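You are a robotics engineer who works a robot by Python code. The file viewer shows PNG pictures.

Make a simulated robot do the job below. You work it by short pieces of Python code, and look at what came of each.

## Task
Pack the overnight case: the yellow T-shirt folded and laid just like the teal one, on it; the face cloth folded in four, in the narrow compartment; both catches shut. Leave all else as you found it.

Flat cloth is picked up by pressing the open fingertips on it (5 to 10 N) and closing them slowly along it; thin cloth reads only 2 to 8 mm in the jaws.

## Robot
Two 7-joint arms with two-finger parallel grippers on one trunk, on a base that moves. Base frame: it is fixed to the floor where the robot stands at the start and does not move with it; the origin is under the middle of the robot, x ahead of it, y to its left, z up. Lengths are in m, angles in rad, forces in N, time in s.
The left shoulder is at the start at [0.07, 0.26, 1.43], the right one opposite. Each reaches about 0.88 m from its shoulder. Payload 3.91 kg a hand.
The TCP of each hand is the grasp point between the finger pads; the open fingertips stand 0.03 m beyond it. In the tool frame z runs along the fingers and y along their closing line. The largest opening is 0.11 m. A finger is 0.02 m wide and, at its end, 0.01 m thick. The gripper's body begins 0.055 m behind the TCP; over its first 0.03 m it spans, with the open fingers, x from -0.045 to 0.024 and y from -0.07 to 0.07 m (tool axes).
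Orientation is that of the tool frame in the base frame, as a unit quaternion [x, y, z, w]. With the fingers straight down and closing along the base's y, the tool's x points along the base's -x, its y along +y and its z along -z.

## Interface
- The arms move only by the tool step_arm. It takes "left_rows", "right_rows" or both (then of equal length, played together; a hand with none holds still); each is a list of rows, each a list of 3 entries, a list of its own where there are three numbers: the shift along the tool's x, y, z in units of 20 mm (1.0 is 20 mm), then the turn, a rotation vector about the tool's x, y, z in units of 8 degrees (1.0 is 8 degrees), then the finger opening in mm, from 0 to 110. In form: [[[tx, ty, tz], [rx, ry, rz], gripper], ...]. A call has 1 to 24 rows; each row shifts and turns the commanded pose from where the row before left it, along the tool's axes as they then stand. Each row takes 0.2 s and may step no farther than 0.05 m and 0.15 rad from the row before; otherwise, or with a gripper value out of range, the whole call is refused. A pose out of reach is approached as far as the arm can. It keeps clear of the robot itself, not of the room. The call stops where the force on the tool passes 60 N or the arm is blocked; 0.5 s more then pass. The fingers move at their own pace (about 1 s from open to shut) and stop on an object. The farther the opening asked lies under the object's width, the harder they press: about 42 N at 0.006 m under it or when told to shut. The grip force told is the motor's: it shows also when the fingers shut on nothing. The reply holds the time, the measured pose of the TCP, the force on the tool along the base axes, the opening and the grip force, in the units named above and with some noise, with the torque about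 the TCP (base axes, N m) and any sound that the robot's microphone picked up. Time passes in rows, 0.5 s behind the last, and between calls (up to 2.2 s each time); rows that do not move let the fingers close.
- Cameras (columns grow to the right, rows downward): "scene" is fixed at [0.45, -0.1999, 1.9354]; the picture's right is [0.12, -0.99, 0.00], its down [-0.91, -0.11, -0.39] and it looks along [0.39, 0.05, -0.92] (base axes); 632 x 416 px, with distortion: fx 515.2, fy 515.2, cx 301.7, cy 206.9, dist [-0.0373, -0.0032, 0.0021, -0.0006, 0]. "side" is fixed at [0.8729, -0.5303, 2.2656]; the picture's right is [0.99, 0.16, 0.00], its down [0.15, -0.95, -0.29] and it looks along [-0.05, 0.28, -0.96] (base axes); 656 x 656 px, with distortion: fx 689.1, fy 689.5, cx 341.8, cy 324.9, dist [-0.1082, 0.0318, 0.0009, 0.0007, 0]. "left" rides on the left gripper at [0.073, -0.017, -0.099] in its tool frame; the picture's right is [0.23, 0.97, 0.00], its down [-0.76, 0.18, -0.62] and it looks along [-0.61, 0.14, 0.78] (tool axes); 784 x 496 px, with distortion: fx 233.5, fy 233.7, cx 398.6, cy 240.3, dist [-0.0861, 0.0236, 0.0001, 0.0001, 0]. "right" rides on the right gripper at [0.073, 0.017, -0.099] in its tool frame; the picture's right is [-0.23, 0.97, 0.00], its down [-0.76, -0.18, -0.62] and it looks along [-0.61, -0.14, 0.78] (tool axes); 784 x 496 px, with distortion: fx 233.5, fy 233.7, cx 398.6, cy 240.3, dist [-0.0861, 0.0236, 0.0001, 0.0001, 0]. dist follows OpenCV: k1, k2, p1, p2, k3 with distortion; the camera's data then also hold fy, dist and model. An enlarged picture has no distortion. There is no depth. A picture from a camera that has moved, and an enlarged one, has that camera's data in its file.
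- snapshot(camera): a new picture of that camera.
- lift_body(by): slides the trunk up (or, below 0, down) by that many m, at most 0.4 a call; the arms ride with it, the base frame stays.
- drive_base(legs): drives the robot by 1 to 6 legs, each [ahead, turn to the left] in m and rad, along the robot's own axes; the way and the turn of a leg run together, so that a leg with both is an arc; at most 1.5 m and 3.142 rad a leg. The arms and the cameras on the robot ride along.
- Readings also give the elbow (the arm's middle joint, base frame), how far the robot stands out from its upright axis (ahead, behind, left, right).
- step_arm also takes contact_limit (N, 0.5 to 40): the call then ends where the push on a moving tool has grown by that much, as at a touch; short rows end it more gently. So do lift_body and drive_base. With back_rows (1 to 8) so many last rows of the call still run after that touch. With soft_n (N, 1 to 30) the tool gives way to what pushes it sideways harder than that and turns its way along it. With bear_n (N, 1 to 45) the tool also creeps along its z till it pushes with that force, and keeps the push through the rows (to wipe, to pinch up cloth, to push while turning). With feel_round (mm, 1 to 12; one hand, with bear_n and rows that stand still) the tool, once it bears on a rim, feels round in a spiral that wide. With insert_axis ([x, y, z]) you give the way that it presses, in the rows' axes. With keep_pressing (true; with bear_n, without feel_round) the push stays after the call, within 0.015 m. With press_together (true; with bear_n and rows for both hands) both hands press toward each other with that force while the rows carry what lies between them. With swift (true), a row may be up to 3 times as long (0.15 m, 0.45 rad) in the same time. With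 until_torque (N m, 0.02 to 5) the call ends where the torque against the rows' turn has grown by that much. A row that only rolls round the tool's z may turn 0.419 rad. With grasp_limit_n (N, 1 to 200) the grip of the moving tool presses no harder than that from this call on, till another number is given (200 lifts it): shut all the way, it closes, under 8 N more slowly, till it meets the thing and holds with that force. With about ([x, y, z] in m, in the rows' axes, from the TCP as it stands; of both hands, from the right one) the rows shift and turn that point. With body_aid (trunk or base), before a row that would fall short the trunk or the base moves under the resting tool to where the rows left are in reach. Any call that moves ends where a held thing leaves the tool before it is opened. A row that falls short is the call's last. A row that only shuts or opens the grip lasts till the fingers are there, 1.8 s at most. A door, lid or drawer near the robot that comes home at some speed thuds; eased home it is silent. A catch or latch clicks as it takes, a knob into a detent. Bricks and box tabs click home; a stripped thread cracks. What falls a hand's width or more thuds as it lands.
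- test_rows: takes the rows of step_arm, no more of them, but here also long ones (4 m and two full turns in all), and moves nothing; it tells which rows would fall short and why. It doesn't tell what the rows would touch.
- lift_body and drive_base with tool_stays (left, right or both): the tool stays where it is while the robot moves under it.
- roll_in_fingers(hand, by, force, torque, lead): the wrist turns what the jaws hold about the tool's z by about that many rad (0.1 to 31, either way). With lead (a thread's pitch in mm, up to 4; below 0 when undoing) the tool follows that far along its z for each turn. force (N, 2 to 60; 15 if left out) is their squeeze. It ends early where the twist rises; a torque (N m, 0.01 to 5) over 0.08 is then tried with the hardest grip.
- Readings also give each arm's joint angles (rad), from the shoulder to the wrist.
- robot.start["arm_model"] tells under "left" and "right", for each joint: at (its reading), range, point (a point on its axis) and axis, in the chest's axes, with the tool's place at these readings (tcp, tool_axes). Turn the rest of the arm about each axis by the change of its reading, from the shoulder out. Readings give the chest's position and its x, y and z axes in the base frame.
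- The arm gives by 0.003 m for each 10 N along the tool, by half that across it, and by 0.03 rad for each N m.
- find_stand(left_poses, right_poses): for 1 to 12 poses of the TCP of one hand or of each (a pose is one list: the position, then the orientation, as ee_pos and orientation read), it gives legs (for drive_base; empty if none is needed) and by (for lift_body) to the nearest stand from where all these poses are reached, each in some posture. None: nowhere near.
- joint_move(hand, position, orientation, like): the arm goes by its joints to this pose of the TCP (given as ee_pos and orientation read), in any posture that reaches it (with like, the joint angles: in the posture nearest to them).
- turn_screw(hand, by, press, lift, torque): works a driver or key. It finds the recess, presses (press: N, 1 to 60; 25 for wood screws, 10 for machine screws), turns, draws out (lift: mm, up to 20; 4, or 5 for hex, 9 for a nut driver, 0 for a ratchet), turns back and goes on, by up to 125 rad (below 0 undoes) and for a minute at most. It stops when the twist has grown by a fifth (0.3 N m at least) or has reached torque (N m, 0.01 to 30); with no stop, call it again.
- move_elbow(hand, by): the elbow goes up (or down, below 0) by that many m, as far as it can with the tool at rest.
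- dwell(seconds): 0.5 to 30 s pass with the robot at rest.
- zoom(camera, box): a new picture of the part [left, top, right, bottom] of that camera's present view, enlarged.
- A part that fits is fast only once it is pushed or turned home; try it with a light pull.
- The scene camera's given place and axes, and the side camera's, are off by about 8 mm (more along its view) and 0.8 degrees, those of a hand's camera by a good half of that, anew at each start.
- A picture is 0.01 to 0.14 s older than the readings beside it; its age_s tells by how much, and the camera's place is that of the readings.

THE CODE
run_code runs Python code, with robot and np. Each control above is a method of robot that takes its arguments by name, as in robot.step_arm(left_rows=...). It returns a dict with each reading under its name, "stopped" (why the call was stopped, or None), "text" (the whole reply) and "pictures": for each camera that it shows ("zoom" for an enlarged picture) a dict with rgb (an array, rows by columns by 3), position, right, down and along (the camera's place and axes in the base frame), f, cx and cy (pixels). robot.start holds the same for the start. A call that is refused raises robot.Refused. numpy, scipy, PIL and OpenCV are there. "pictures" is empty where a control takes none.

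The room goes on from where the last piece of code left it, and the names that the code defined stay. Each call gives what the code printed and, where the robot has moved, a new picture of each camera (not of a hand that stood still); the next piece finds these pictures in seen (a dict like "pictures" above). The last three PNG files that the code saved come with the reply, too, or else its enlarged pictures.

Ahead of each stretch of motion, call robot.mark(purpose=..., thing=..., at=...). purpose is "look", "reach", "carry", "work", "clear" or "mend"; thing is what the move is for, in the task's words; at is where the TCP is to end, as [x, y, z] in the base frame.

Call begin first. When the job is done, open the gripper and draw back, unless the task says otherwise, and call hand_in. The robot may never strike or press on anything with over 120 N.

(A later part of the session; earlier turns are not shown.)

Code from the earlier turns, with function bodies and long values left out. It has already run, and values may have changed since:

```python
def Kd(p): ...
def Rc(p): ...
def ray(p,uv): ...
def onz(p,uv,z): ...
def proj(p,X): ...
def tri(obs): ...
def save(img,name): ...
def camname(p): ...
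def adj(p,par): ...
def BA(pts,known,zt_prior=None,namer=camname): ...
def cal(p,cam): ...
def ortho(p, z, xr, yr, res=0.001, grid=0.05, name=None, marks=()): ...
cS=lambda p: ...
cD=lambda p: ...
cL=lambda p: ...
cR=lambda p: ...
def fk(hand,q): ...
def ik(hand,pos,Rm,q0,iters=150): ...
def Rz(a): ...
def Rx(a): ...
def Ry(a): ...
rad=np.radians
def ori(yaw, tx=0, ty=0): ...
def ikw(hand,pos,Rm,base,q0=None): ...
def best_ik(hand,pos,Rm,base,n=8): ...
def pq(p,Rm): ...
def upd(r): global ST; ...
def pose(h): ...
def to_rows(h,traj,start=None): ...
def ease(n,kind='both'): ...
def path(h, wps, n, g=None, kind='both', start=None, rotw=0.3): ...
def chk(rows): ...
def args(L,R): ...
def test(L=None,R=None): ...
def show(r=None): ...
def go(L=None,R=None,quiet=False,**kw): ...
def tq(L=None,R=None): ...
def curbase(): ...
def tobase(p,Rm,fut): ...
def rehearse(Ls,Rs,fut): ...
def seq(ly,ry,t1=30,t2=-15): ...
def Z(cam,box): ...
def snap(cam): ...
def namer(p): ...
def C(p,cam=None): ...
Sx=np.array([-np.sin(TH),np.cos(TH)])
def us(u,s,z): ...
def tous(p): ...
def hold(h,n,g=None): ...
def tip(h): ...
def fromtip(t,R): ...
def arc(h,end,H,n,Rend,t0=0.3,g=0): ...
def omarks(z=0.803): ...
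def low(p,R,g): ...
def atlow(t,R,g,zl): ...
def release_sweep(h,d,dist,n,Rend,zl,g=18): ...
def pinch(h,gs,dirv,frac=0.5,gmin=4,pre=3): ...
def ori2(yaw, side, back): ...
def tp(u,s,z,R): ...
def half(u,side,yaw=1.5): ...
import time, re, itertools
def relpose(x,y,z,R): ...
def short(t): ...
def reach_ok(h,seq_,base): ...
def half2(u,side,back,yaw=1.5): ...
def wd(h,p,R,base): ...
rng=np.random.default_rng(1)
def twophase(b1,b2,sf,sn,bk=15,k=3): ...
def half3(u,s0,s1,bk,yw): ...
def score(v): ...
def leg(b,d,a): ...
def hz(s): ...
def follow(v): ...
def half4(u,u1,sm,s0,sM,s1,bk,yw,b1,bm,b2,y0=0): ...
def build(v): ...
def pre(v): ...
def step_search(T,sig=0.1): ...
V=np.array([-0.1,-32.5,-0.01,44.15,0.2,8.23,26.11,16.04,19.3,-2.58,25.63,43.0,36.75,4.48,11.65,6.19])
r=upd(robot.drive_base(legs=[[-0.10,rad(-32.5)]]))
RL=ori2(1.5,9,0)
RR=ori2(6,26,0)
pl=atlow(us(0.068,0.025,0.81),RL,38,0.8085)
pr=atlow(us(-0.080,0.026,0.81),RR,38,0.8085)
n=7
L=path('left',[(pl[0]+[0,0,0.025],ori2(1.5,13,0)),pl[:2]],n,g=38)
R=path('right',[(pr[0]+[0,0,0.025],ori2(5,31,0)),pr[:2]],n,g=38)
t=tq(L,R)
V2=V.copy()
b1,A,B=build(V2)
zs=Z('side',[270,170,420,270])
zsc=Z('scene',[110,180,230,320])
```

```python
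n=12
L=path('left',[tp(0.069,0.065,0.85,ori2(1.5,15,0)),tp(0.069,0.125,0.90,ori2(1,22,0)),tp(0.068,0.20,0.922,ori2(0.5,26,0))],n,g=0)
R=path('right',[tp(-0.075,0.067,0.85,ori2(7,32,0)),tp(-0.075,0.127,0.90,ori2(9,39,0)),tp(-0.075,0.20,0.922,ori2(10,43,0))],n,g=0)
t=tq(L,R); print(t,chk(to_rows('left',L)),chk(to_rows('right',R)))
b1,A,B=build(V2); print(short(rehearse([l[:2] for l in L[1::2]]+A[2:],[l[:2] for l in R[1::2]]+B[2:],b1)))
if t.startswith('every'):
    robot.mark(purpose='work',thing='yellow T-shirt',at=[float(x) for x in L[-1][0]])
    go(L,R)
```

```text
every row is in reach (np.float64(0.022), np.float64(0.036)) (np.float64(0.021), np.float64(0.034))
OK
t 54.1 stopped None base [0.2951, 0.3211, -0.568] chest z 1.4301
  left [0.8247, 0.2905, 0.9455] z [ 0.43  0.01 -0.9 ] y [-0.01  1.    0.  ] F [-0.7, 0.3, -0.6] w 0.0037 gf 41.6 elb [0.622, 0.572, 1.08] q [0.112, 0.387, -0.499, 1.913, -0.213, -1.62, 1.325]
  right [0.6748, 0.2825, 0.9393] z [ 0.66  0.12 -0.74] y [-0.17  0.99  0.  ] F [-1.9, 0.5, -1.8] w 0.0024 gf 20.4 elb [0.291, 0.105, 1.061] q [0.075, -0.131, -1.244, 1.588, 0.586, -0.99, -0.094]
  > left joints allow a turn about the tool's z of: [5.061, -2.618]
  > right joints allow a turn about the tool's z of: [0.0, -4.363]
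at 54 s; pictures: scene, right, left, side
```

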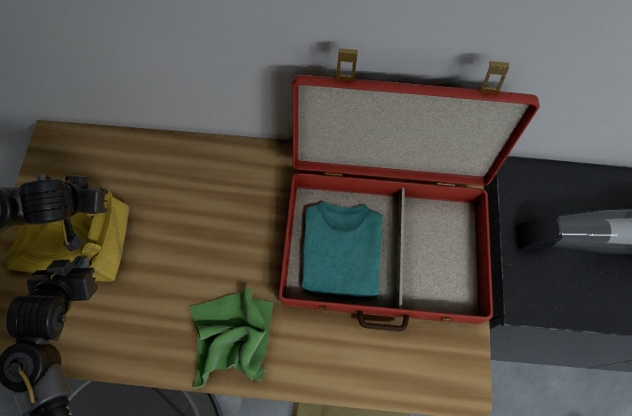

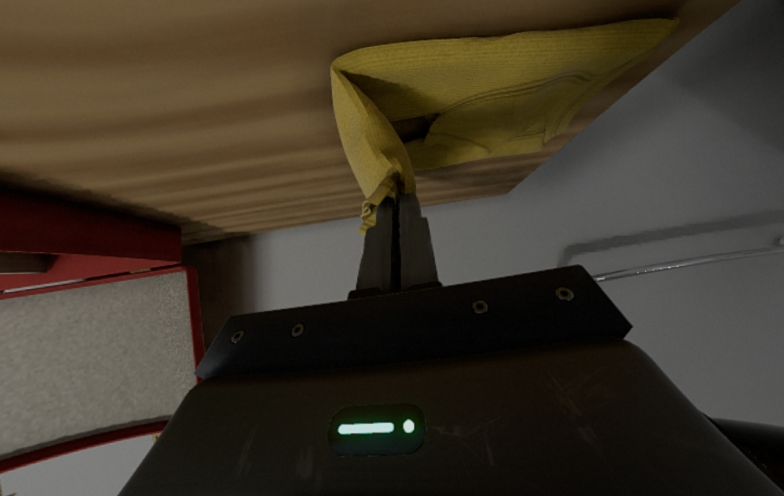

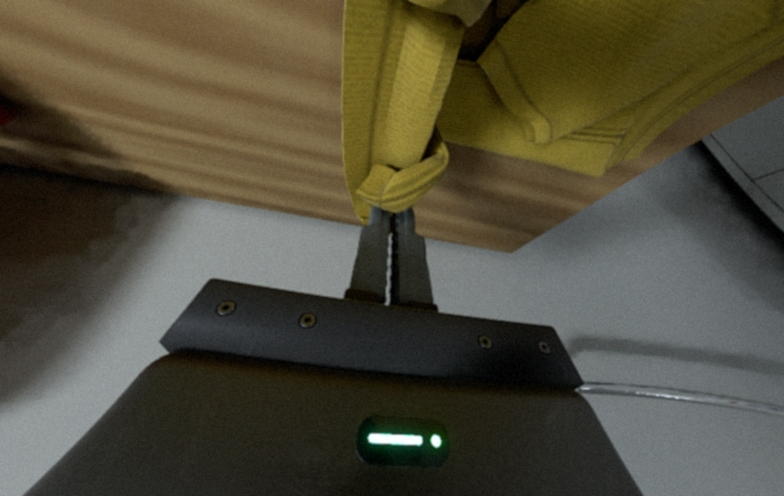

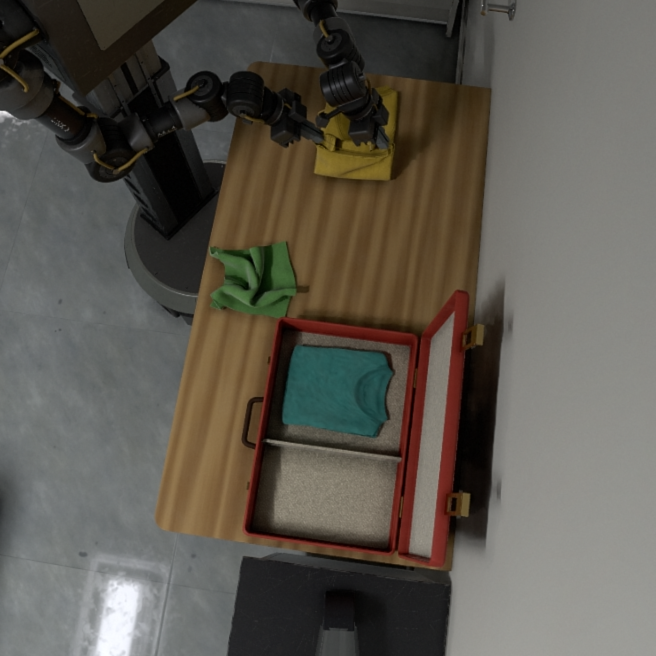

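```python
cb=curbase()
def finish(b2,sfe=16,sne=37,bkl=19,bkr=4.5,yw=11):
    bm=(b2[0],b2[1],(cb[2]+b2[2])/2,b2[3])
    pl=pose('left');pr=pose('right')
    A=[pl+(bm,),pl+(b2,),tp(0.067,0.29,0.895,ori2(0,22,-bkl/2))+(b2,),tp(0.066,0.383,0.826,ori2(-1,sfe,-bkl))+(b2,),tp(0.066,0.43,0.82,ori2(-1,sfe,-bkl/2))+(b2,)]
    B=[pr+(bm,),pr+(b2,),tp(-0.073,0.29,0.895,ori2(1.5+yw,40,-bkr/2))+(b2,),tp(-0.072,0.383,0.826,ori2(1.5+yw,sne,-bkr))+(b2,),tp(-0.072,0.43,0.82,ori2(1.5+yw,sne,-bkr/2))+(b2,)]
    return short(rehearse(A,B,cb))
for a in (28,32,36,40,44,48):
    print(a,finish(leg(cb,0,rad(a))),'|| more back lean:',finish(leg(cb,0,rad(a)),bkl=25,bkr=14))
```

```text
28 r:4, 5 meet the robot's body || more back lean: r:4, 5 meet the robot's body
32 r:5 meet the robot's body || more back lean: r:4, 5 meet the robot's body
36 r:5 meet the robot's body || more back lean: r:4, 5 meet the robot's body
40 r:5 meet the robot's body || more back lean: r:5 meet the robot's body
44 OK || more back lean: OK
48 OK || more back lean: OK
at 54 s; pictures: scene, side
```

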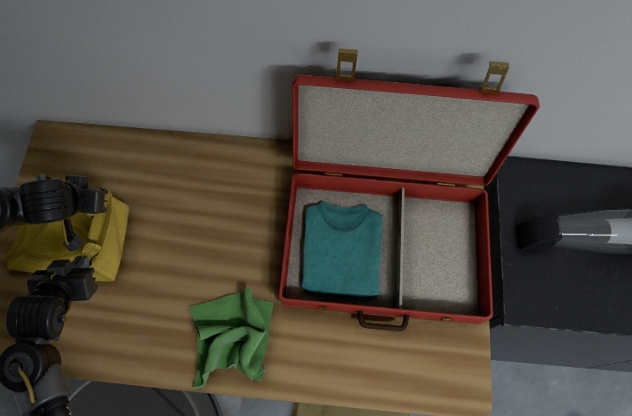

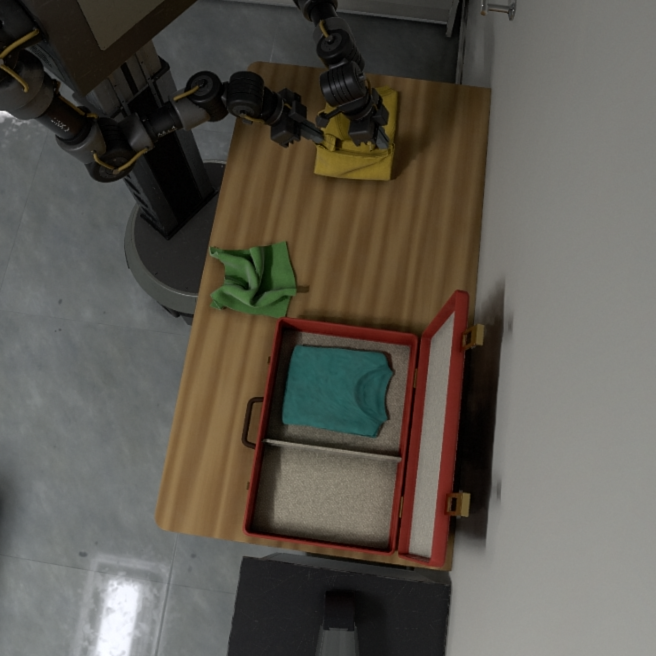

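```python
robot.mark(purpose='work',thing='yellow T-shirt',at=[float(x) for x in pose('left')[0]])
r=upd(robot.drive_base(legs=[[0,rad(46)]],tool_stays='both')); show(r)
cb=curbase()
```

```text
t 60.5 stopped None base [0.2995, 0.3142, 0.138] chest z 1.4305
  left [0.8244, 0.289, 0.9455] z [ 0.44  0.01 -0.9 ] y [-0.01  1.    0.  ] F [-0.3, 0.0, 0.1] w 0.0037 gf 41.7 elb [0.556, 0.533, 1.129] q [0.578, -0.143, -1.038, 1.236, -0.33, -1.368, 1.257]
  right [0.6746, 0.2815, 0.9394] z [ 0.66  0.12 -0.74] y [-0.18  0.98  0.  ] F [-1.7, -1.4, -1.8] w 0.0024 gf 20.3 elb [0.402, 0.042, 1.052] q [-0.045, 0.143, -1.126, 1.948, 1.34, -0.93, -0.321]
  > cut short: leg 1
at 61 s; pictures: scene, side
```

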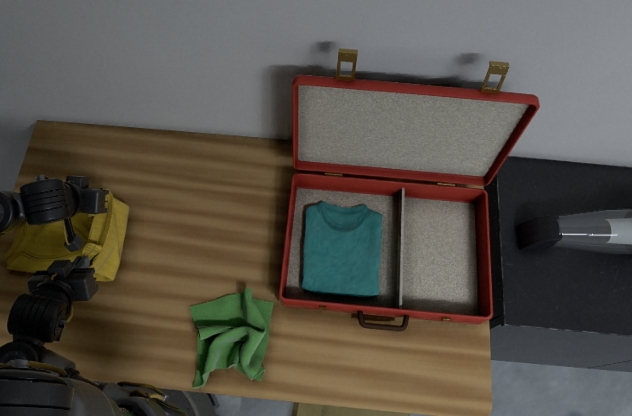

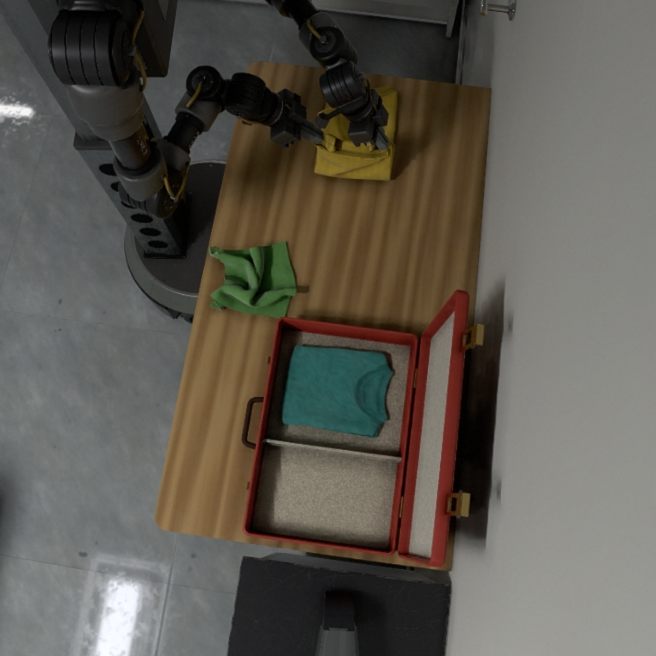

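```python
def fin(sfe,sne,bkl,bkr,yw,n=12,zend=0.828):
    L=path('left',[tp(0.067,0.285,0.902,ori2(0,(26+sfe)/2,-bkl*0.5)),tp(0.066,0.35,0.862,ori2(-0.5,sfe+1,-bkl*0.85)),tp(0.066,0.383,zend,ori2(-1,sfe,-bkl))],n,g=0)
    R=path('right',[tp(-0.074,0.285,0.902,ori2(yw,(43+sne)/2,-bkr*0.5)),tp(-0.073,0.35,0.862,ori2(yw,sne+1,-bkr*0.85)),tp(-0.072,0.383,zend,ori2(yw,sne,-bkr))],n,g=0)
    Ls=[atlow(us(0.066,s,0.82),ori2(-1,sfe,-bkl*f),16,0.816) for s,f in ((0.40,0.7),(0.42,0.4),(0.435,0.1))]
    Rs=[atlow(us(-0.072,s,0.82),ori2(yw,sne,-bkr*f),16,0.816) for s,f in ((0.40,0.7),(0.42,0.4),(0.435,0.1))]
    return L,R,Ls,Rs
for prm in ((16,37,20,10,12),(14,32,20,10,12),(14,28,22,12,8),(12,26,25,15,6),(14,30,25,18,4),(16,30,25,5,10)):
    L,R,Ls,Rs=fin(*prm); print(prm,short(tq(L+Ls,R+Rs)))
```

```text
(16, 37, 20, 10, 12) r:6, 7, 8, 9, 10, 11 meet the robot's body
(14, 32, 20, 10, 12) r:6, 7, 8, 9, 10, 11, 12 meet the robot's body
(14, 28, 22, 12, 8) r:4, 5, 6, 7, 8, 9, 10, 12 meet the robot's body
(12, 26, 25, 15, 6) r:4, 5, 6, 7, 8, 9, 10, 12 meet the robot's body
(14, 30, 25, 18, 4) r:4, 5, 6, 7, 8, 9, 10, 11, 12 meet the robot's body
(16, 30, 25, 5, 10) r:6, 7, 8, 9, 10, 12, 14 meet the robot's body
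at 61 s; pictures: scene, side
```

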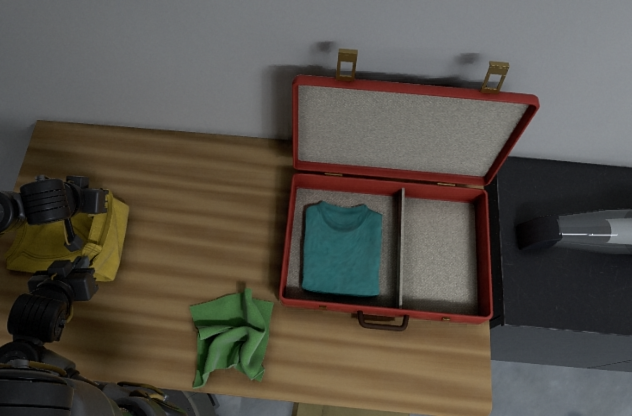

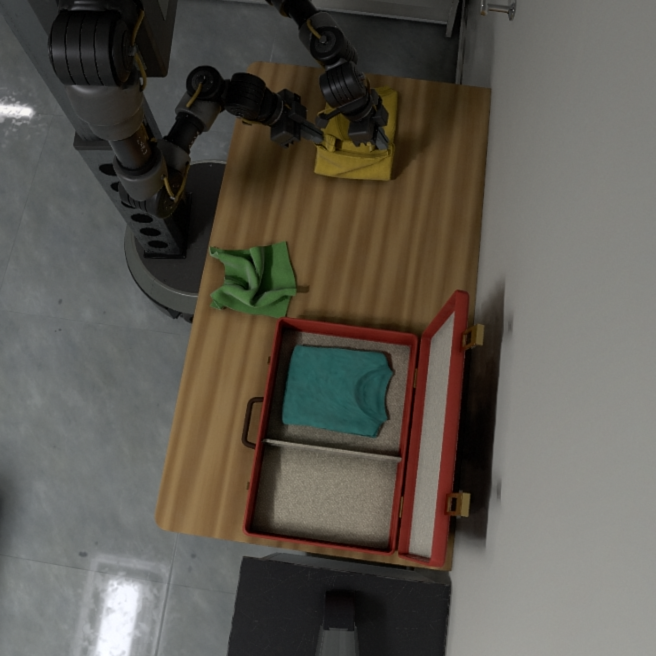

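```python
out=[]
for sne in (30,36,42):
  for bkr in (-8,0,8,16):
    for yw in (10,16,22):
        L,R,Ls,Rs=fin(15,sne,20,bkr,yw); t=tq(L+Ls,R+Rs); out.append(((sne,bkr,yw),short(t)))
for o_ in out: print(o_)
```

```text
((30, -8, 10), "r:9 meet the robot's body")
((30, -8, 16), "r:10 meet the robot's body")
((30, -8, 22), "r:12 meet the robot's body")
((30, 0, 10), "r:6, 8 meet the robot's body")
((30, 0, 16), "r:8 meet the robot's body")
((30, 0, 22), "r:10 meet the robot's body")
((30, 8, 10), "r:5, 6, 7, 8, 9, 10, 12 meet the robot's body")
((30, 8, 16), "r:6, 7, 8, 9, 10, 12 meet the robot's body")
((30, 8, 22), "r:7 meet the robot's body")
((30, 16, 10), "r:4, 5, 6, 7, 8, 9, 10, 11, 12 meet the robot's body")
((30, 16, 16), "r:5, 6, 7, 8, 9, 10, 11, 12 meet the robot's body")
((30, 16, 22), "r:6, 7, 8, 9, 10, 11, 12 meet the robot's body")
((36, -8, 10), "r:9 meet the robot's body")
((36, -8, 16), "r:12 meet the robot's body")
((36, -8, 22), 'OK')
((36, 0, 10), "r:7, 10 meet the robot's body")
((36, 0, 16), "r:9 meet the robot's body")
((36, 0, 22), "r:10 meet the robot's body")
((36, 8, 10), "r:6, 7, 8, 9, 10, 11, 12 meet the robot's body")
((36, 8, 16), "r:7, 9 meet the robot's body")
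((36, 8, 22), "r:8 meet the robot's body")
((36, 16, 10), "r:5, 6, 7, 8, 9, 10, 11, 12 meet the robot's body")
((36, 16, 16), "r:6, 7, 8, 9, 10, 11, 12 meet the robot's body")
((36, 16, 22), "r:7, 9 meet the robot's body")
((42, -8, 10), "r:10 meet the robot's body")
((42, -8, 16), 'OK')
((42, -8, 22), 'OK')
((42, 0, 10), "r:7, 10 meet the robot's body")
((42, 0, 16), "r:9 meet the robot's body")
((42, 0, 22), "r:11 meet the robot's body")
((42, 8, 10), "r:6, 7, 8, 9, 10, 11, 12, 14 meet the robot's body")
((42, 8, 16), "r:8, 11 meet the robot's body")
((42, 8, 22), "r:9 meet the robot's body")
((42, 16, 10), "r:5, 6, 7, 8, 9, 10, 11, 12 meet the robot's body")
((42, 16, 16), "r:6, 8, 9, 10, 11, 12 meet the robot's body")
((42, 16, 22), "r:8, 10 meet the robot's body")
at 61 s; pictures: scene, side
```

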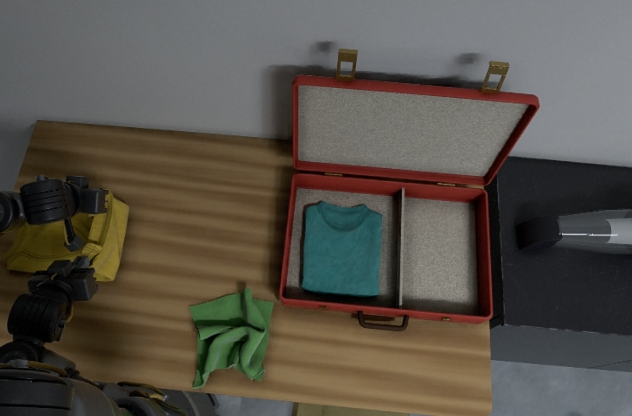

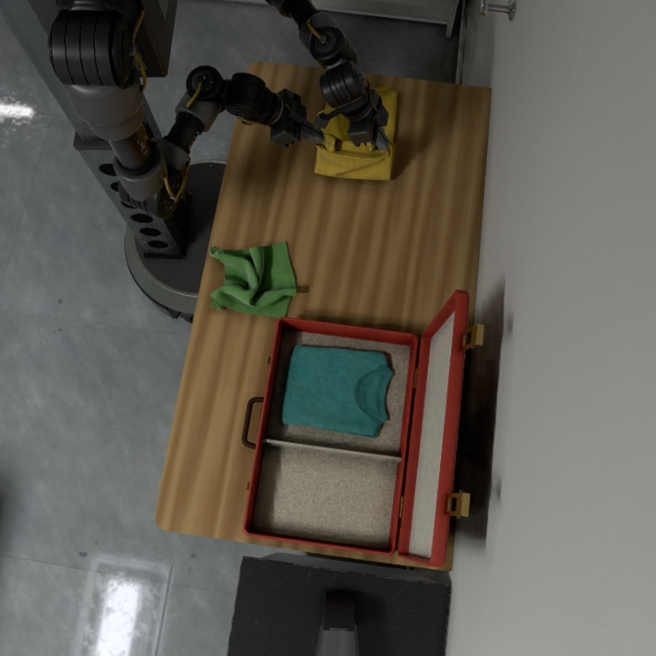

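```python
done=False
for bkr,bkm,yw in ((8,-6,22),(4,-6,22),(0,-6,22),(-4,-8,22),(-8,-8,22)):
    L,R,Ls,Rs=fin(15,36,20,bkr,yw)
    R=path('right',[tp(-0.074,0.285,0.902,ori2(yw,40,-bkm)),tp(-0.073,0.35,0.862,ori2(yw,37,-bkm)),tp(-0.072,0.383,0.828,ori2(yw,36,-bkr))],12,g=0)
    t=short(tq(L+Ls,R+Rs)); print(bkr,t)
    if t=='OK': done=True; break
if done:
    robot.mark(purpose='work',thing='yellow T-shirt',at=[float(x) for x in L[-1][0]])
    go(L,R)
    zs=Z('side',[280,50,440,200]); zsc=Z('scene',[0,170,150,300])
    o=ortho(C(zs),0.81,(0.62,0.92),(0.25,0.58),0.0004,name='o1.png',marks=omarks())
    o=ortho(C(zsc),0.81,(0.62,0.92),(0.25,0.58),0.0004,name='o2.png',marks=omarks())
```

```text
8 r:10 meet the robot's body
4 r:12 meet the robot's body
0 OK
t 64.4 stopped None base [0.2995, 0.3142, 0.138] chest z 1.4306
  left [0.8231, 0.4828, 0.8551] z [ 0.26 -0.33 -0.91] y [ 0.01  0.94 -0.34] F [-0.6, -0.3, 0.4] w 0.0037 gf 41.8 elb [0.499, 0.611, 1.091] q [0.384, 0.026, -0.201, 1.103, -0.867, -0.998, 0.934]
  right [0.6768, 0.4631, 0.8524] z [ 0.54  0.22 -0.81] y [-0.37  0.93  0.  ] F [-1.5, -1.2, -1.5] w 0.0024 gf 20.4 elb [0.466, 0.153, 1.066] q [0.176, -0.12, -1.267, 1.276, 0.75, -0.965, 0.318]
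  > left joints allow a turn about the tool's z of: [5.585, -1.047]
  > right joints allow a turn about the tool's z of: [0.0, -4.712]
at 64 s; pictures: scene, right, left, side, o1.png, o2.png
```

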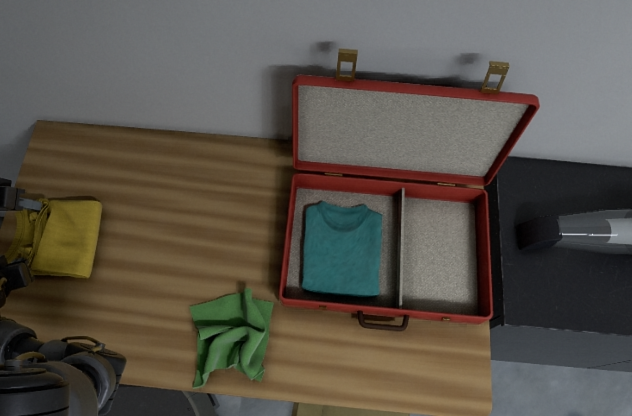

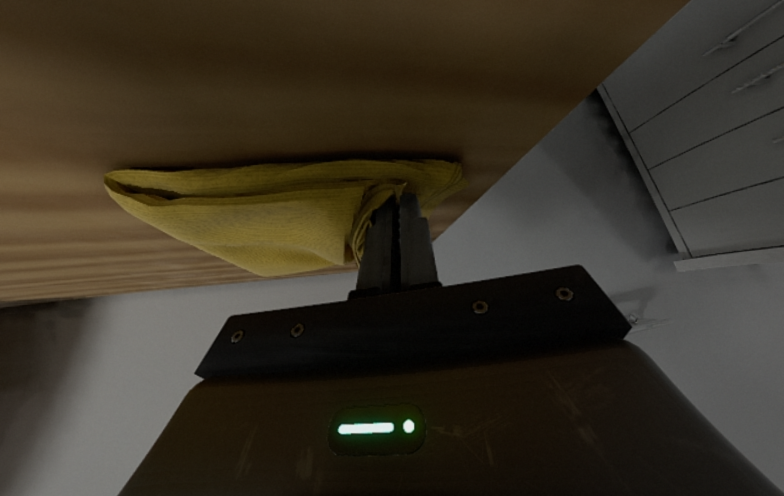

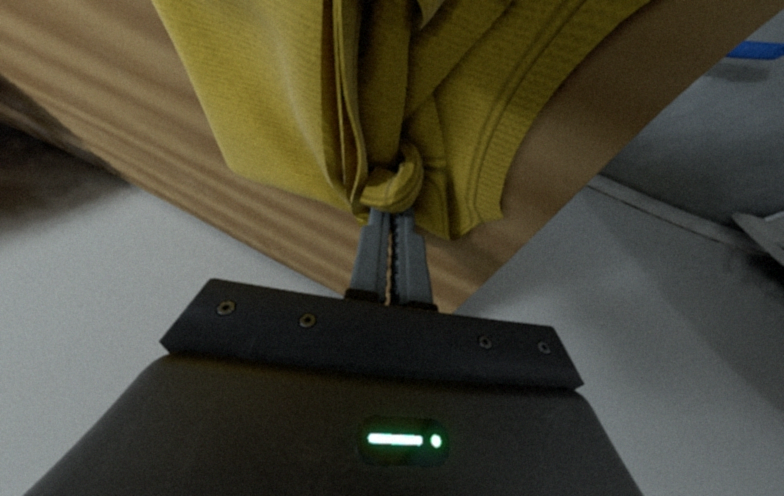

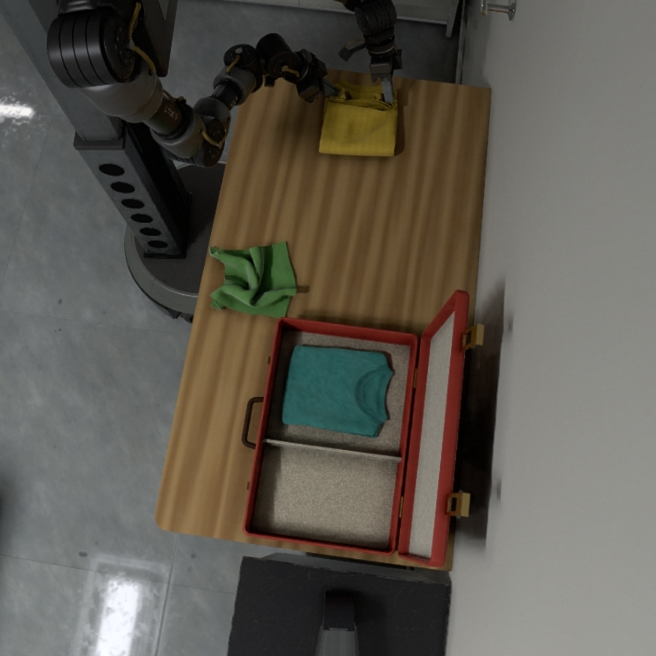

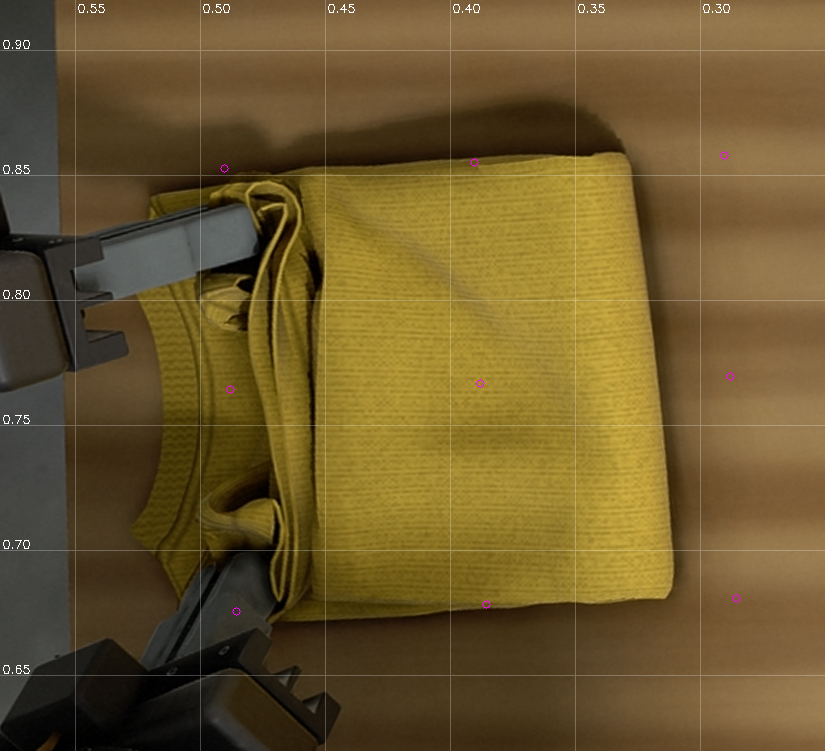

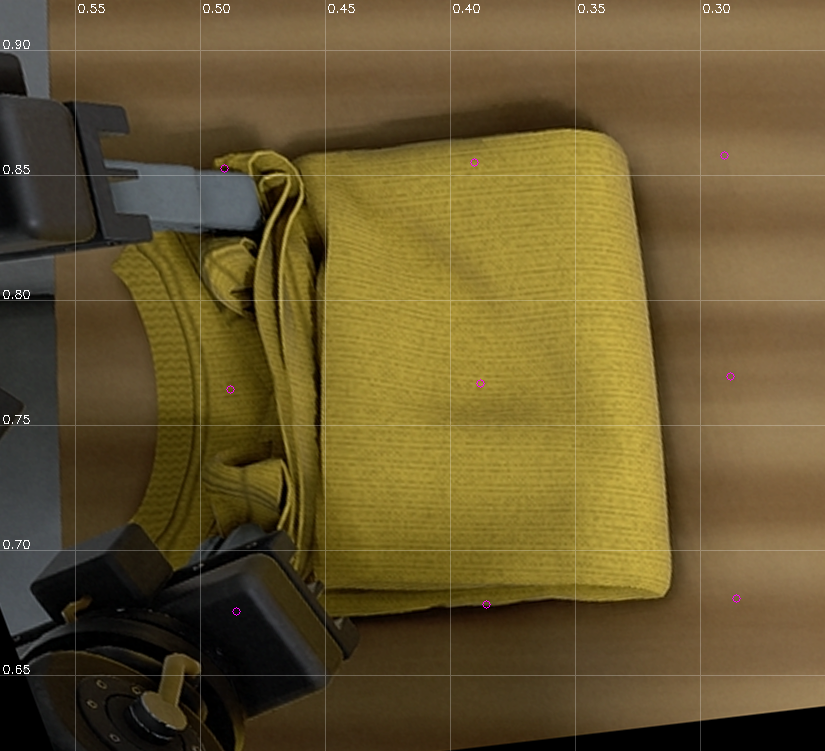

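```python
cb=curbase()
def rel_rows():
    pl,Rl=pose('left'); pr,Rr=pose('right')
    L=[atlow(us(0.066,0.379,0.82),Rl,0,0.818),atlow(us(0.066,0.375,0.82),Rl,0,0.815),atlow(us(0.066,0.375,0.82),Rl,10,0.816),atlow(us(0.066,0.376,0.82),Rl,20,0.817)]
    R=[atlow(us(-0.072,0.383,0.82),Rr,0,0.819),atlow(us(-0.072,0.383,0.82),Rr,0,0.816),atlow(us(-0.072,0.383,0.82),Rr,10,0.816),atlow(us(-0.072,0.384,0.82),Rr,20,0.817)]
    for f in np.arange(1,7)/6:
        L.append(atlow(us(0.066,0.376+0.062*f,0.82),ori2(-1,15,-20*(1-f)),20,0.818+0.002*f*f))
        R.append(atlow(us(-0.072,0.384+0.052*f,0.82),ori2(22,36,4*f),20,0.817+0.002*f*f))
    return L,R
L,R=rel_rows()
n=7
L+=path('left',[tp(0.066,0.44,0.85,ori2(0,18,0)),tp(0.066,0.41,0.885,ori2(1,22,0))],n,g=56,start=L[-1][:2],kind='lin')
R+=path('right',[tp(-0.072,0.438,0.85,ori2(22,39,6)),tp(-0.072,0.41,0.885,ori2(22,42,8))],n,g=56,start=R[-1][:2],kind='lin')
print(short(tq(L,R)))
Lr=[l[:2]+(cb,) for l in L[5::3]]+[L[-1][:2]+(cb,)]; Rr_=[l[:2]+(cb,) for l in R[5::3]]+[R[-1][:2]+(cb,)]
for a in (0,-12,-22,-32):
  for sf,sn,yw in ((8,25,6),(10,30,8),(5,20,4)):
    b=leg(cb,0,rad(a))
    A=[tp(0.07,0.255,0.87,ori2(3,sf+10,0))+(b,),tp(0.07,0.25,0.81,ori2(3,sf,4))+(b,),tp(0.07,0.28,0.81,ori2(3,sf,4))+(b,),tp(0.07,0.32,0.90,ori2(5,sf+18,0))+(b,)]
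    B=[tp(-0.068,0.255,0.87,ori2(yw,sn+10,0))+(b,),tp(-0.068,0.245,0.81,ori2(yw,sn,4))+(b,),tp(-0.068,0.275,0.81,ori2(yw,sn,4))+(b,),tp(-0.068,0.32,0.90,ori2(yw+6,sn+14,0))+(b,)]
    print(a,sf,sn,short(rehearse(Lr+A,Rr_+B,cb)))
```

```text
OK
0 8 25 l:7 meet the robot's body
0 10 30 l:7 meet the robot's body
0 5 20 l:7 meet the robot's body
-12 8 25 OK
-12 10 30 OK
-12 5 20 OK
-22 8 25 OK
-22 10 30 OK
-22 5 20 OK
-32 8 25 r:8, 9 meet the robot's body
-32 10 30 r:8, 9 meet the robot's body
-32 5 20 r:8, 9 meet the robot's body
at 64 s; pictures: scene, side
```

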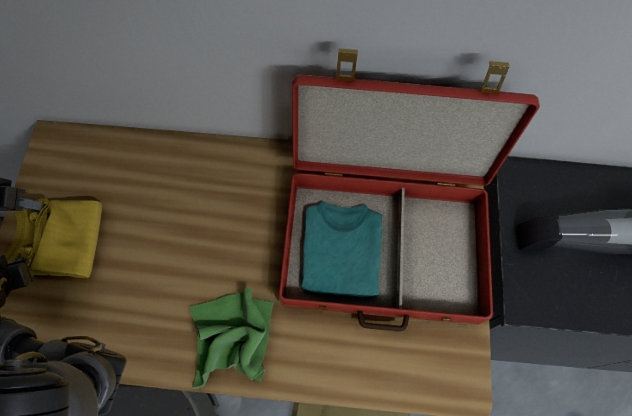

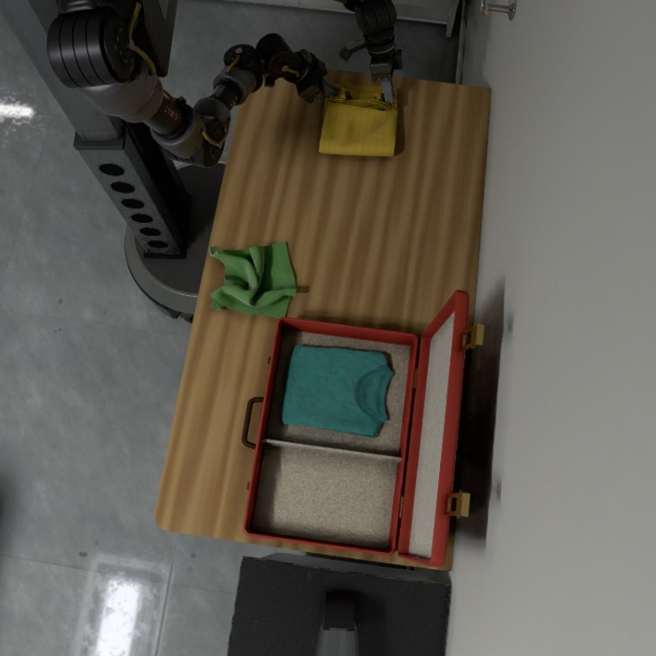

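```python
robot.mark(purpose='clear',thing='yellow T-shirt',at=[float(x) for x in L[-1][0]])
go(L,R)
zs=Z('side',[280,50,440,200]); zsc=Z('scene',[0,170,150,300])
o=ortho(C(zs),0.81,(0.62,0.92),(0.25,0.58),0.0004,name='o1.png',marks=omarks())
o=ortho(C(zsc),0.81,(0.62,0.92),(0.25,0.58),0.0004,name='o2.png',marks=omarks())
```

```text
t 69.0 stopped None base [0.2995, 0.3142, 0.138] chest z 1.4304
  left [0.8186, 0.4996, 0.9133] z [ 0.37  0.01 -0.93] y [-0.01  1.    0.  ] F [-0.3, 0.0, -0.7] w 0.0564 gf 0.2 elb [0.48, 0.636, 1.085] q [0.349, 0.124, -0.513, 1.478, -0.592, -1.332, 0.983]
  right [0.674, 0.4855, 0.9071] z [ 0.58  0.35 -0.73] y [-0.37  0.92  0.14] F [-2.0, -1.5, -1.8] w 0.0564 gf 0.0 elb [0.58, 0.123, 1.099] q [0.52, 0.002, -1.738, 1.48, 0.6, -1.173, 1.026]
  > left joints allow a turn about the tool's z of: [5.934, -2.443]
  > right joints allow a turn about the tool's z of: [1.396, -3.665]
at 69 s; pictures: scene, right, left, side, o1.png, o2.png
```

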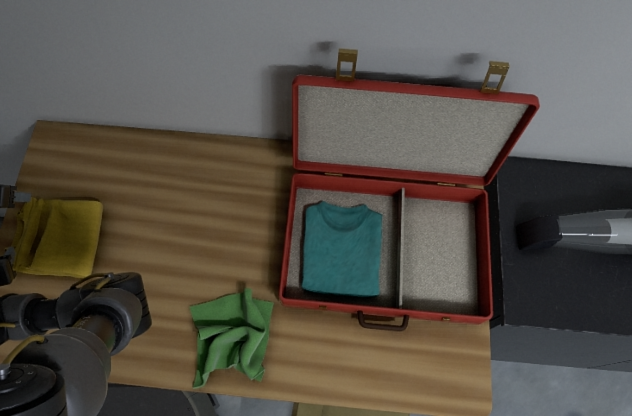

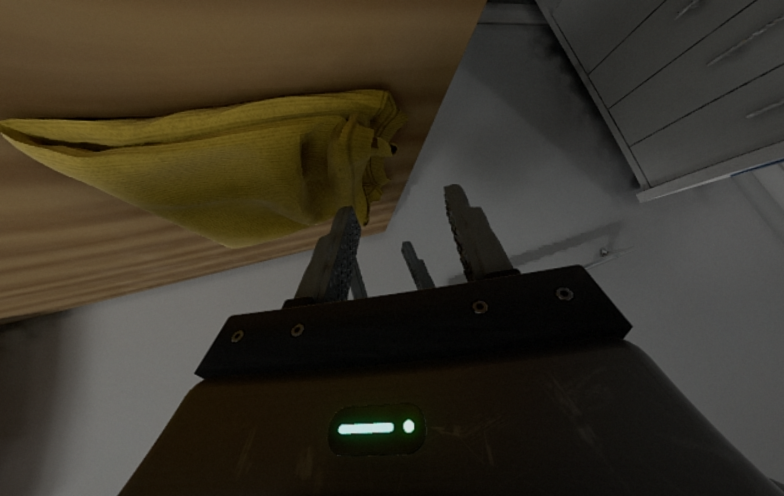

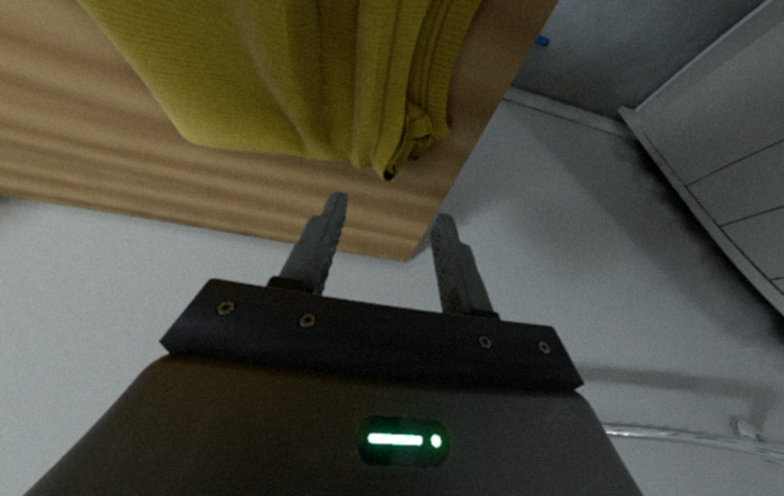

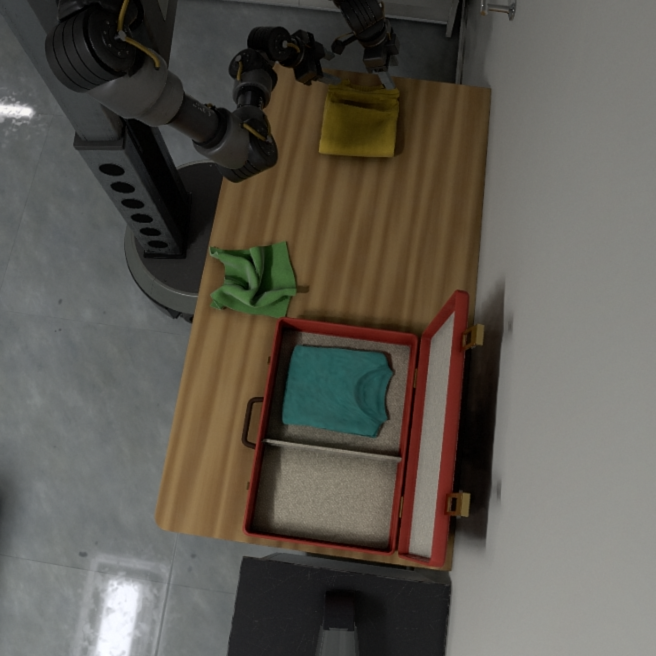

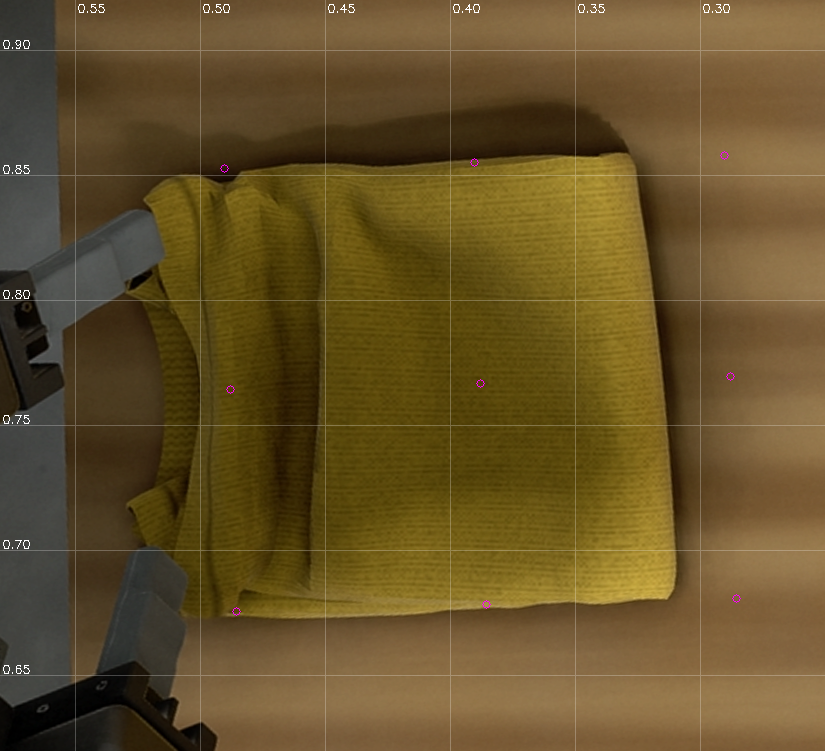

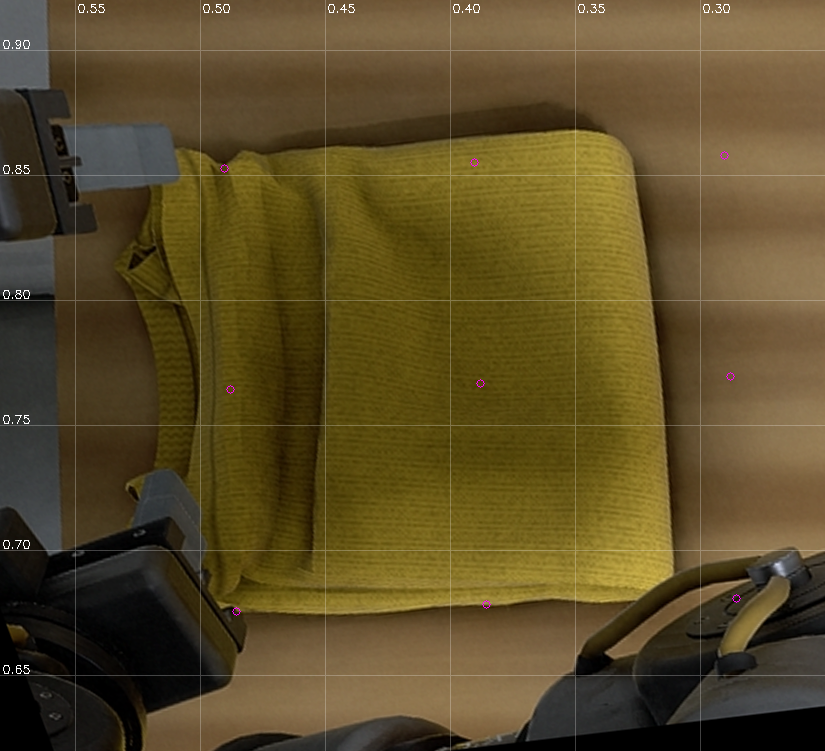

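```python
robot.mark(purpose='reach',thing='yellow T-shirt',at=[0.84,0.335,0.91])
r=upd(robot.drive_base(legs=[[0,rad(-19)]])); show(r)
cb=curbase()
```

```text
t 70.6 stopped None base [0.2979, 0.313, -0.199] chest z 1.4305
  left [0.8503, 0.3196, 0.9127] z [ 0.35 -0.12 -0.93] y [0.32 0.95 0.  ] F [-0.5, 0.2, -0.4] w 0.0564 gf 0.0 elb [0.575, 0.558, 1.085] q [0.351, 0.124, -0.513, 1.477, -0.59, -1.33, 0.981]
  right [0.709, 0.3534, 0.9064] z [ 0.66  0.14 -0.73] y [-0.05  0.99  0.14] F [-2.1, -0.7, -1.9] w 0.0564 gf 0.1 elb [0.5, 0.042, 1.099] q [0.518, 0.0, -1.735, 1.478, 0.599, -1.171, 1.026]
at 71 s; pictures: scene, right, left, side
```

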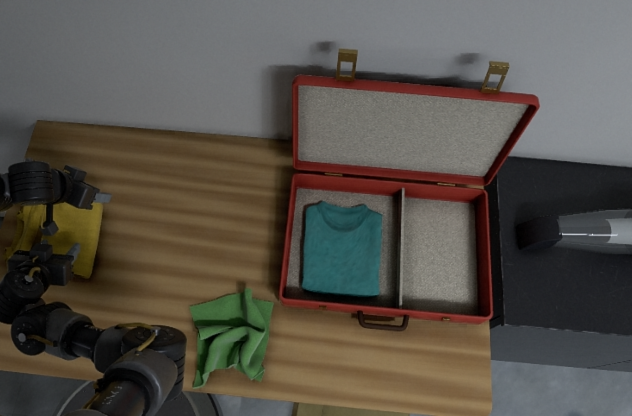

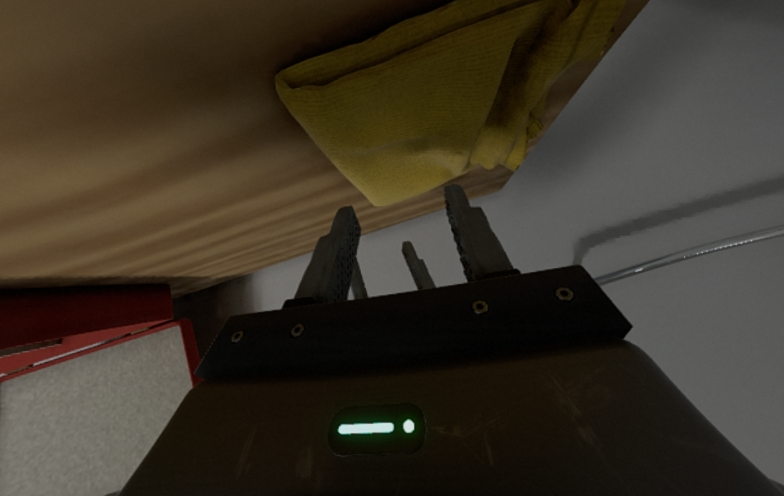

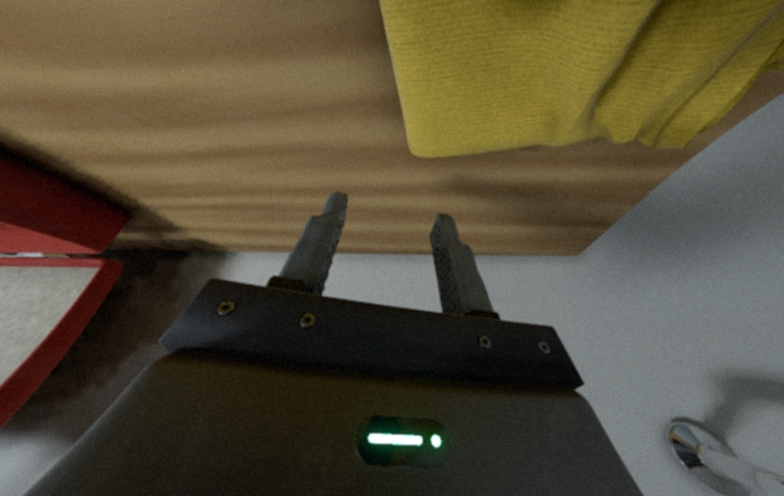

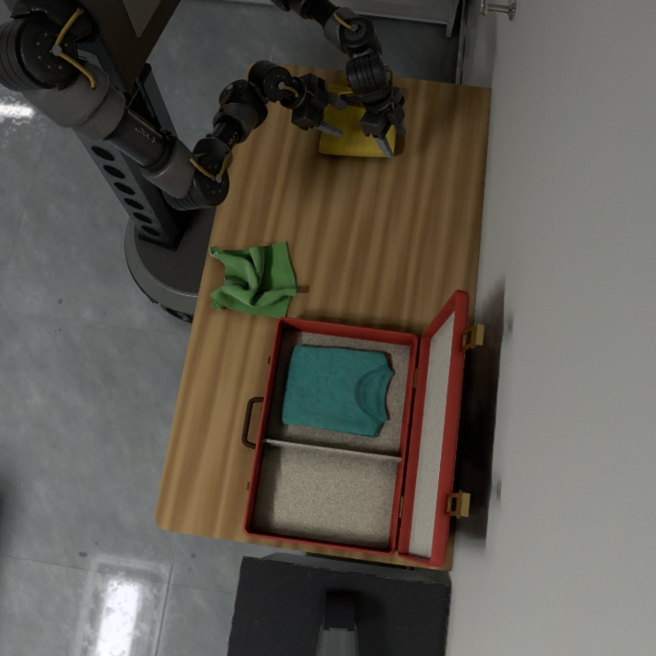

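```python
def pairpose(c,psi,sl,sr,bk,dl=0.069,dr=0.067,yl=0,yr=0):
    # c: middle of the held edge; psi: direction right->left hand (deg); bk>0: fingers lean to the inner finger's side
    d=np.array([np.cos(rad(psi)),np.sin(rad(psi)),0]); c=np.array(c,float)
    RL=ori2(psi+yl,sl,bk); RR=ori2(psi+yr,sr,bk)
    return (fromtip(c+d*dl,RL),RL),(fromtip(c-d*dr,RR),RR)
def chain(v):
    sf,sn=v[0],v[1]
    W=[pairpose(us(0.001,0.238,0.86),1.5,sf+8,sn+10,8,yl=1.5,yr=3),pairpose(us(0.001,0.238,0.808),1.5,sf,sn,8,yl=1.5,yr=3),pairpose(us(0.001,0.262,0.811),1.5,sf,sn,8,yl=1.5,yr=3),
       pairpose(us(v[2]*0.3,0.275,0.90),1.5+v[3]*0.25,sf+v[4]*0.7,sn+v[4]*0.7,0),
       pairpose(us(v[2]*0.7,0.275,1.0),1.5+v[3],sf+v[4],sn+v[4],-v[5]*0.5)]
    Bc=(v[6],v[7],rad(v[8]),v[9])
    carry=pairpose((v[10],-0.245+v[11],1.085),92,v[12],v[12]+v[13],-v[5])
    out=[(w[0]+(cb,),w[1]+(cb,)) for w in W]
    Bc0=Bc[:3]+(cb[3],)
    out.append((carry[0]+(Bc0,),carry[1]+(Bc0,)))
    for c,bk,k in (((0.94,-0.245,1.075),v[14],1),((0.94,-0.245,1.0),v[14],1),((0.85,-0.249,0.92),(v[14]+20)/2,0.5),((0.755,-0.252,0.84),20,0),((0.715,-0.254,0.835),6,0)):
        s_=v[12]*k+v[15]*(1-k)
        w=pairpose(c,92,s_,s_+v[13],-bk); out.append((w[0]+(Bc,),w[1]+(Bc,)))
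    return [o[0] for o in out],[o[1] for o in out]
LO=np.array([3,16,-0.03,10,0,15, 0.30,0.10,-45,1.33, 0.72,0.0,-15,10,20,-10]); HI=np.array([12,30,0.08,50,18,50, 0.39,0.24,-15,1.43, 0.88,0.15,10,25,50,6])
def pre(v):
    A,B=chain(v)
    return max([wd('left',*a)[0] for a in A]+[wd('right',*a)[0] for a in B])<0.68 and np.hypot(v[6]-0.4425,v[7]+0.185)>0.32
def score(v):
    A,B=chain(v); t=rehearse(A,B,cb)
    if t.startswith('every'): return 0,t
    if t.startswith('refused'): return 99,t
    sc=0
    for l in t.split('\n'):
        m=re.search(r'short: row ([0-9, ]+) \(.*short by ([0-9.]+) m and ([0-9.]+) rad',l)
        if m: sc+=len(m.group(1).split(','))+8*float(m.group(2))+2*float(m.group(3))
    return sc,short(t)
pop=[]
t0=time.time()
while len(pop)<40 and time.time()-t0<60:
    v=rng.uniform(LO,HI)
    if pre(v): s,t=score(v); pop.append((s,v,t))
step_search(170,0.12)
```

```text
682 319
0 [6.74, 17.04, 0.03, 23.49, 17.68, 33.3, 0.34, 0.14, -45.0, 1.39, 0.84, 0.04, -14.21, 11.54, 40.21, -0.61] every row is in reach
0 [5.43, 18.07, 0.03, 21.92, 17.8, 31.71, 0.33, 0.13, -45.0, 1.38, 0.84, 0.05, -13.98, 10.79, 40.82, -1.64] every row is in reach
0 [6.03, 17.78, 0.02, 24.85, 18.0, 30.31, 0.33, 0.12, -44.58, 1.38, 0.84, 0.05, -11.4, 10.0, 38.12, 0.03] every row is in reach
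0 [5.63, 17.67, 0.05, 21.95, 16.17, 31.83, 0.34, 0.14, -43.3, 1.39, 0.82, 0.05, -12.59, 13.18, 37.79, -6.42] every row is in reach
0 [8.51, 16.69, 0.05, 31.35, 18.0, 31.48, 0.33, 0.15, -45.0, 1.39, 0.86, 0.07, -15.0, 10.0, 46.17, -1.03] every row is in reach
0 [6.18, 18.73, 0.06, 27.23, 17.52, 31.11, 0.32, 0.14, -45.0, 1.37, 0.85, 0.06, -15.0, 12.04, 44.19, -3.28] every row is in reach
0 [6.81, 22.01, 0.07, 24.11, 17.02, 32.44, 0.34, 0.13, -42.81, 1.39, 0.85, 0.04, -15.0, 12.52, 44.37, -5.43] every row is in reach
0 [5.64, 19.12, 0.08, 29.97, 18.0, 38.66, 0.34, 0.14, -45.0, 1.37, 0.86, 0.04, -14.37, 12.69, 50.0, -3.57] every row is in reach
0 [6.81, 22.99, 0.07, 27.28, 17.54, 33.03, 0.33, 0.13, -41.99, 1.39, 0.87, 0.03, -14.31, 12.49, 42.64, -4.64] every row is in reach
0 [7.16, 16.58, 0.04, 38.15, 16.33, 32.09, 0.34, 0.13, -45.0, 1.4, 0.86, 0.07, -14.5, 12.14, 42.77, -2.03] every row is in reach
0 [6.28, 22.61, 0.08, 15.59, 13.92, 31.09, 0.34, 0.13, -45.0, 1.38, 0.87, 0.04, -15.0, 16.05, 42.44, -3.37] every row is in reach
0 [8.57, 17.11, 0.04, 31.33, 18.0, 32.44, 0.35, 0.13, -45.0, 1.4, 0.84, 0.06, -15.0, 13.13, 42.45, -1.73] every row is in reach
mean [5.77, 21.55, 0.06, 25.39, 16.13, 34.19, 0.33, 0.14, -44.06, 1.36, 0.86, 0.05, -13.58, 13.72, 44.5, -3.13] sd [1.88, 3.76, 0.02, 8.24, 2.31, 5.69, 0.01, 0.01, 1.4, 0.02, 0.02, 0.03, 1.92, 2.61, 4.31, 4.33] (0, 'every row is in reach')
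at 71 s; pictures: scene, side
```

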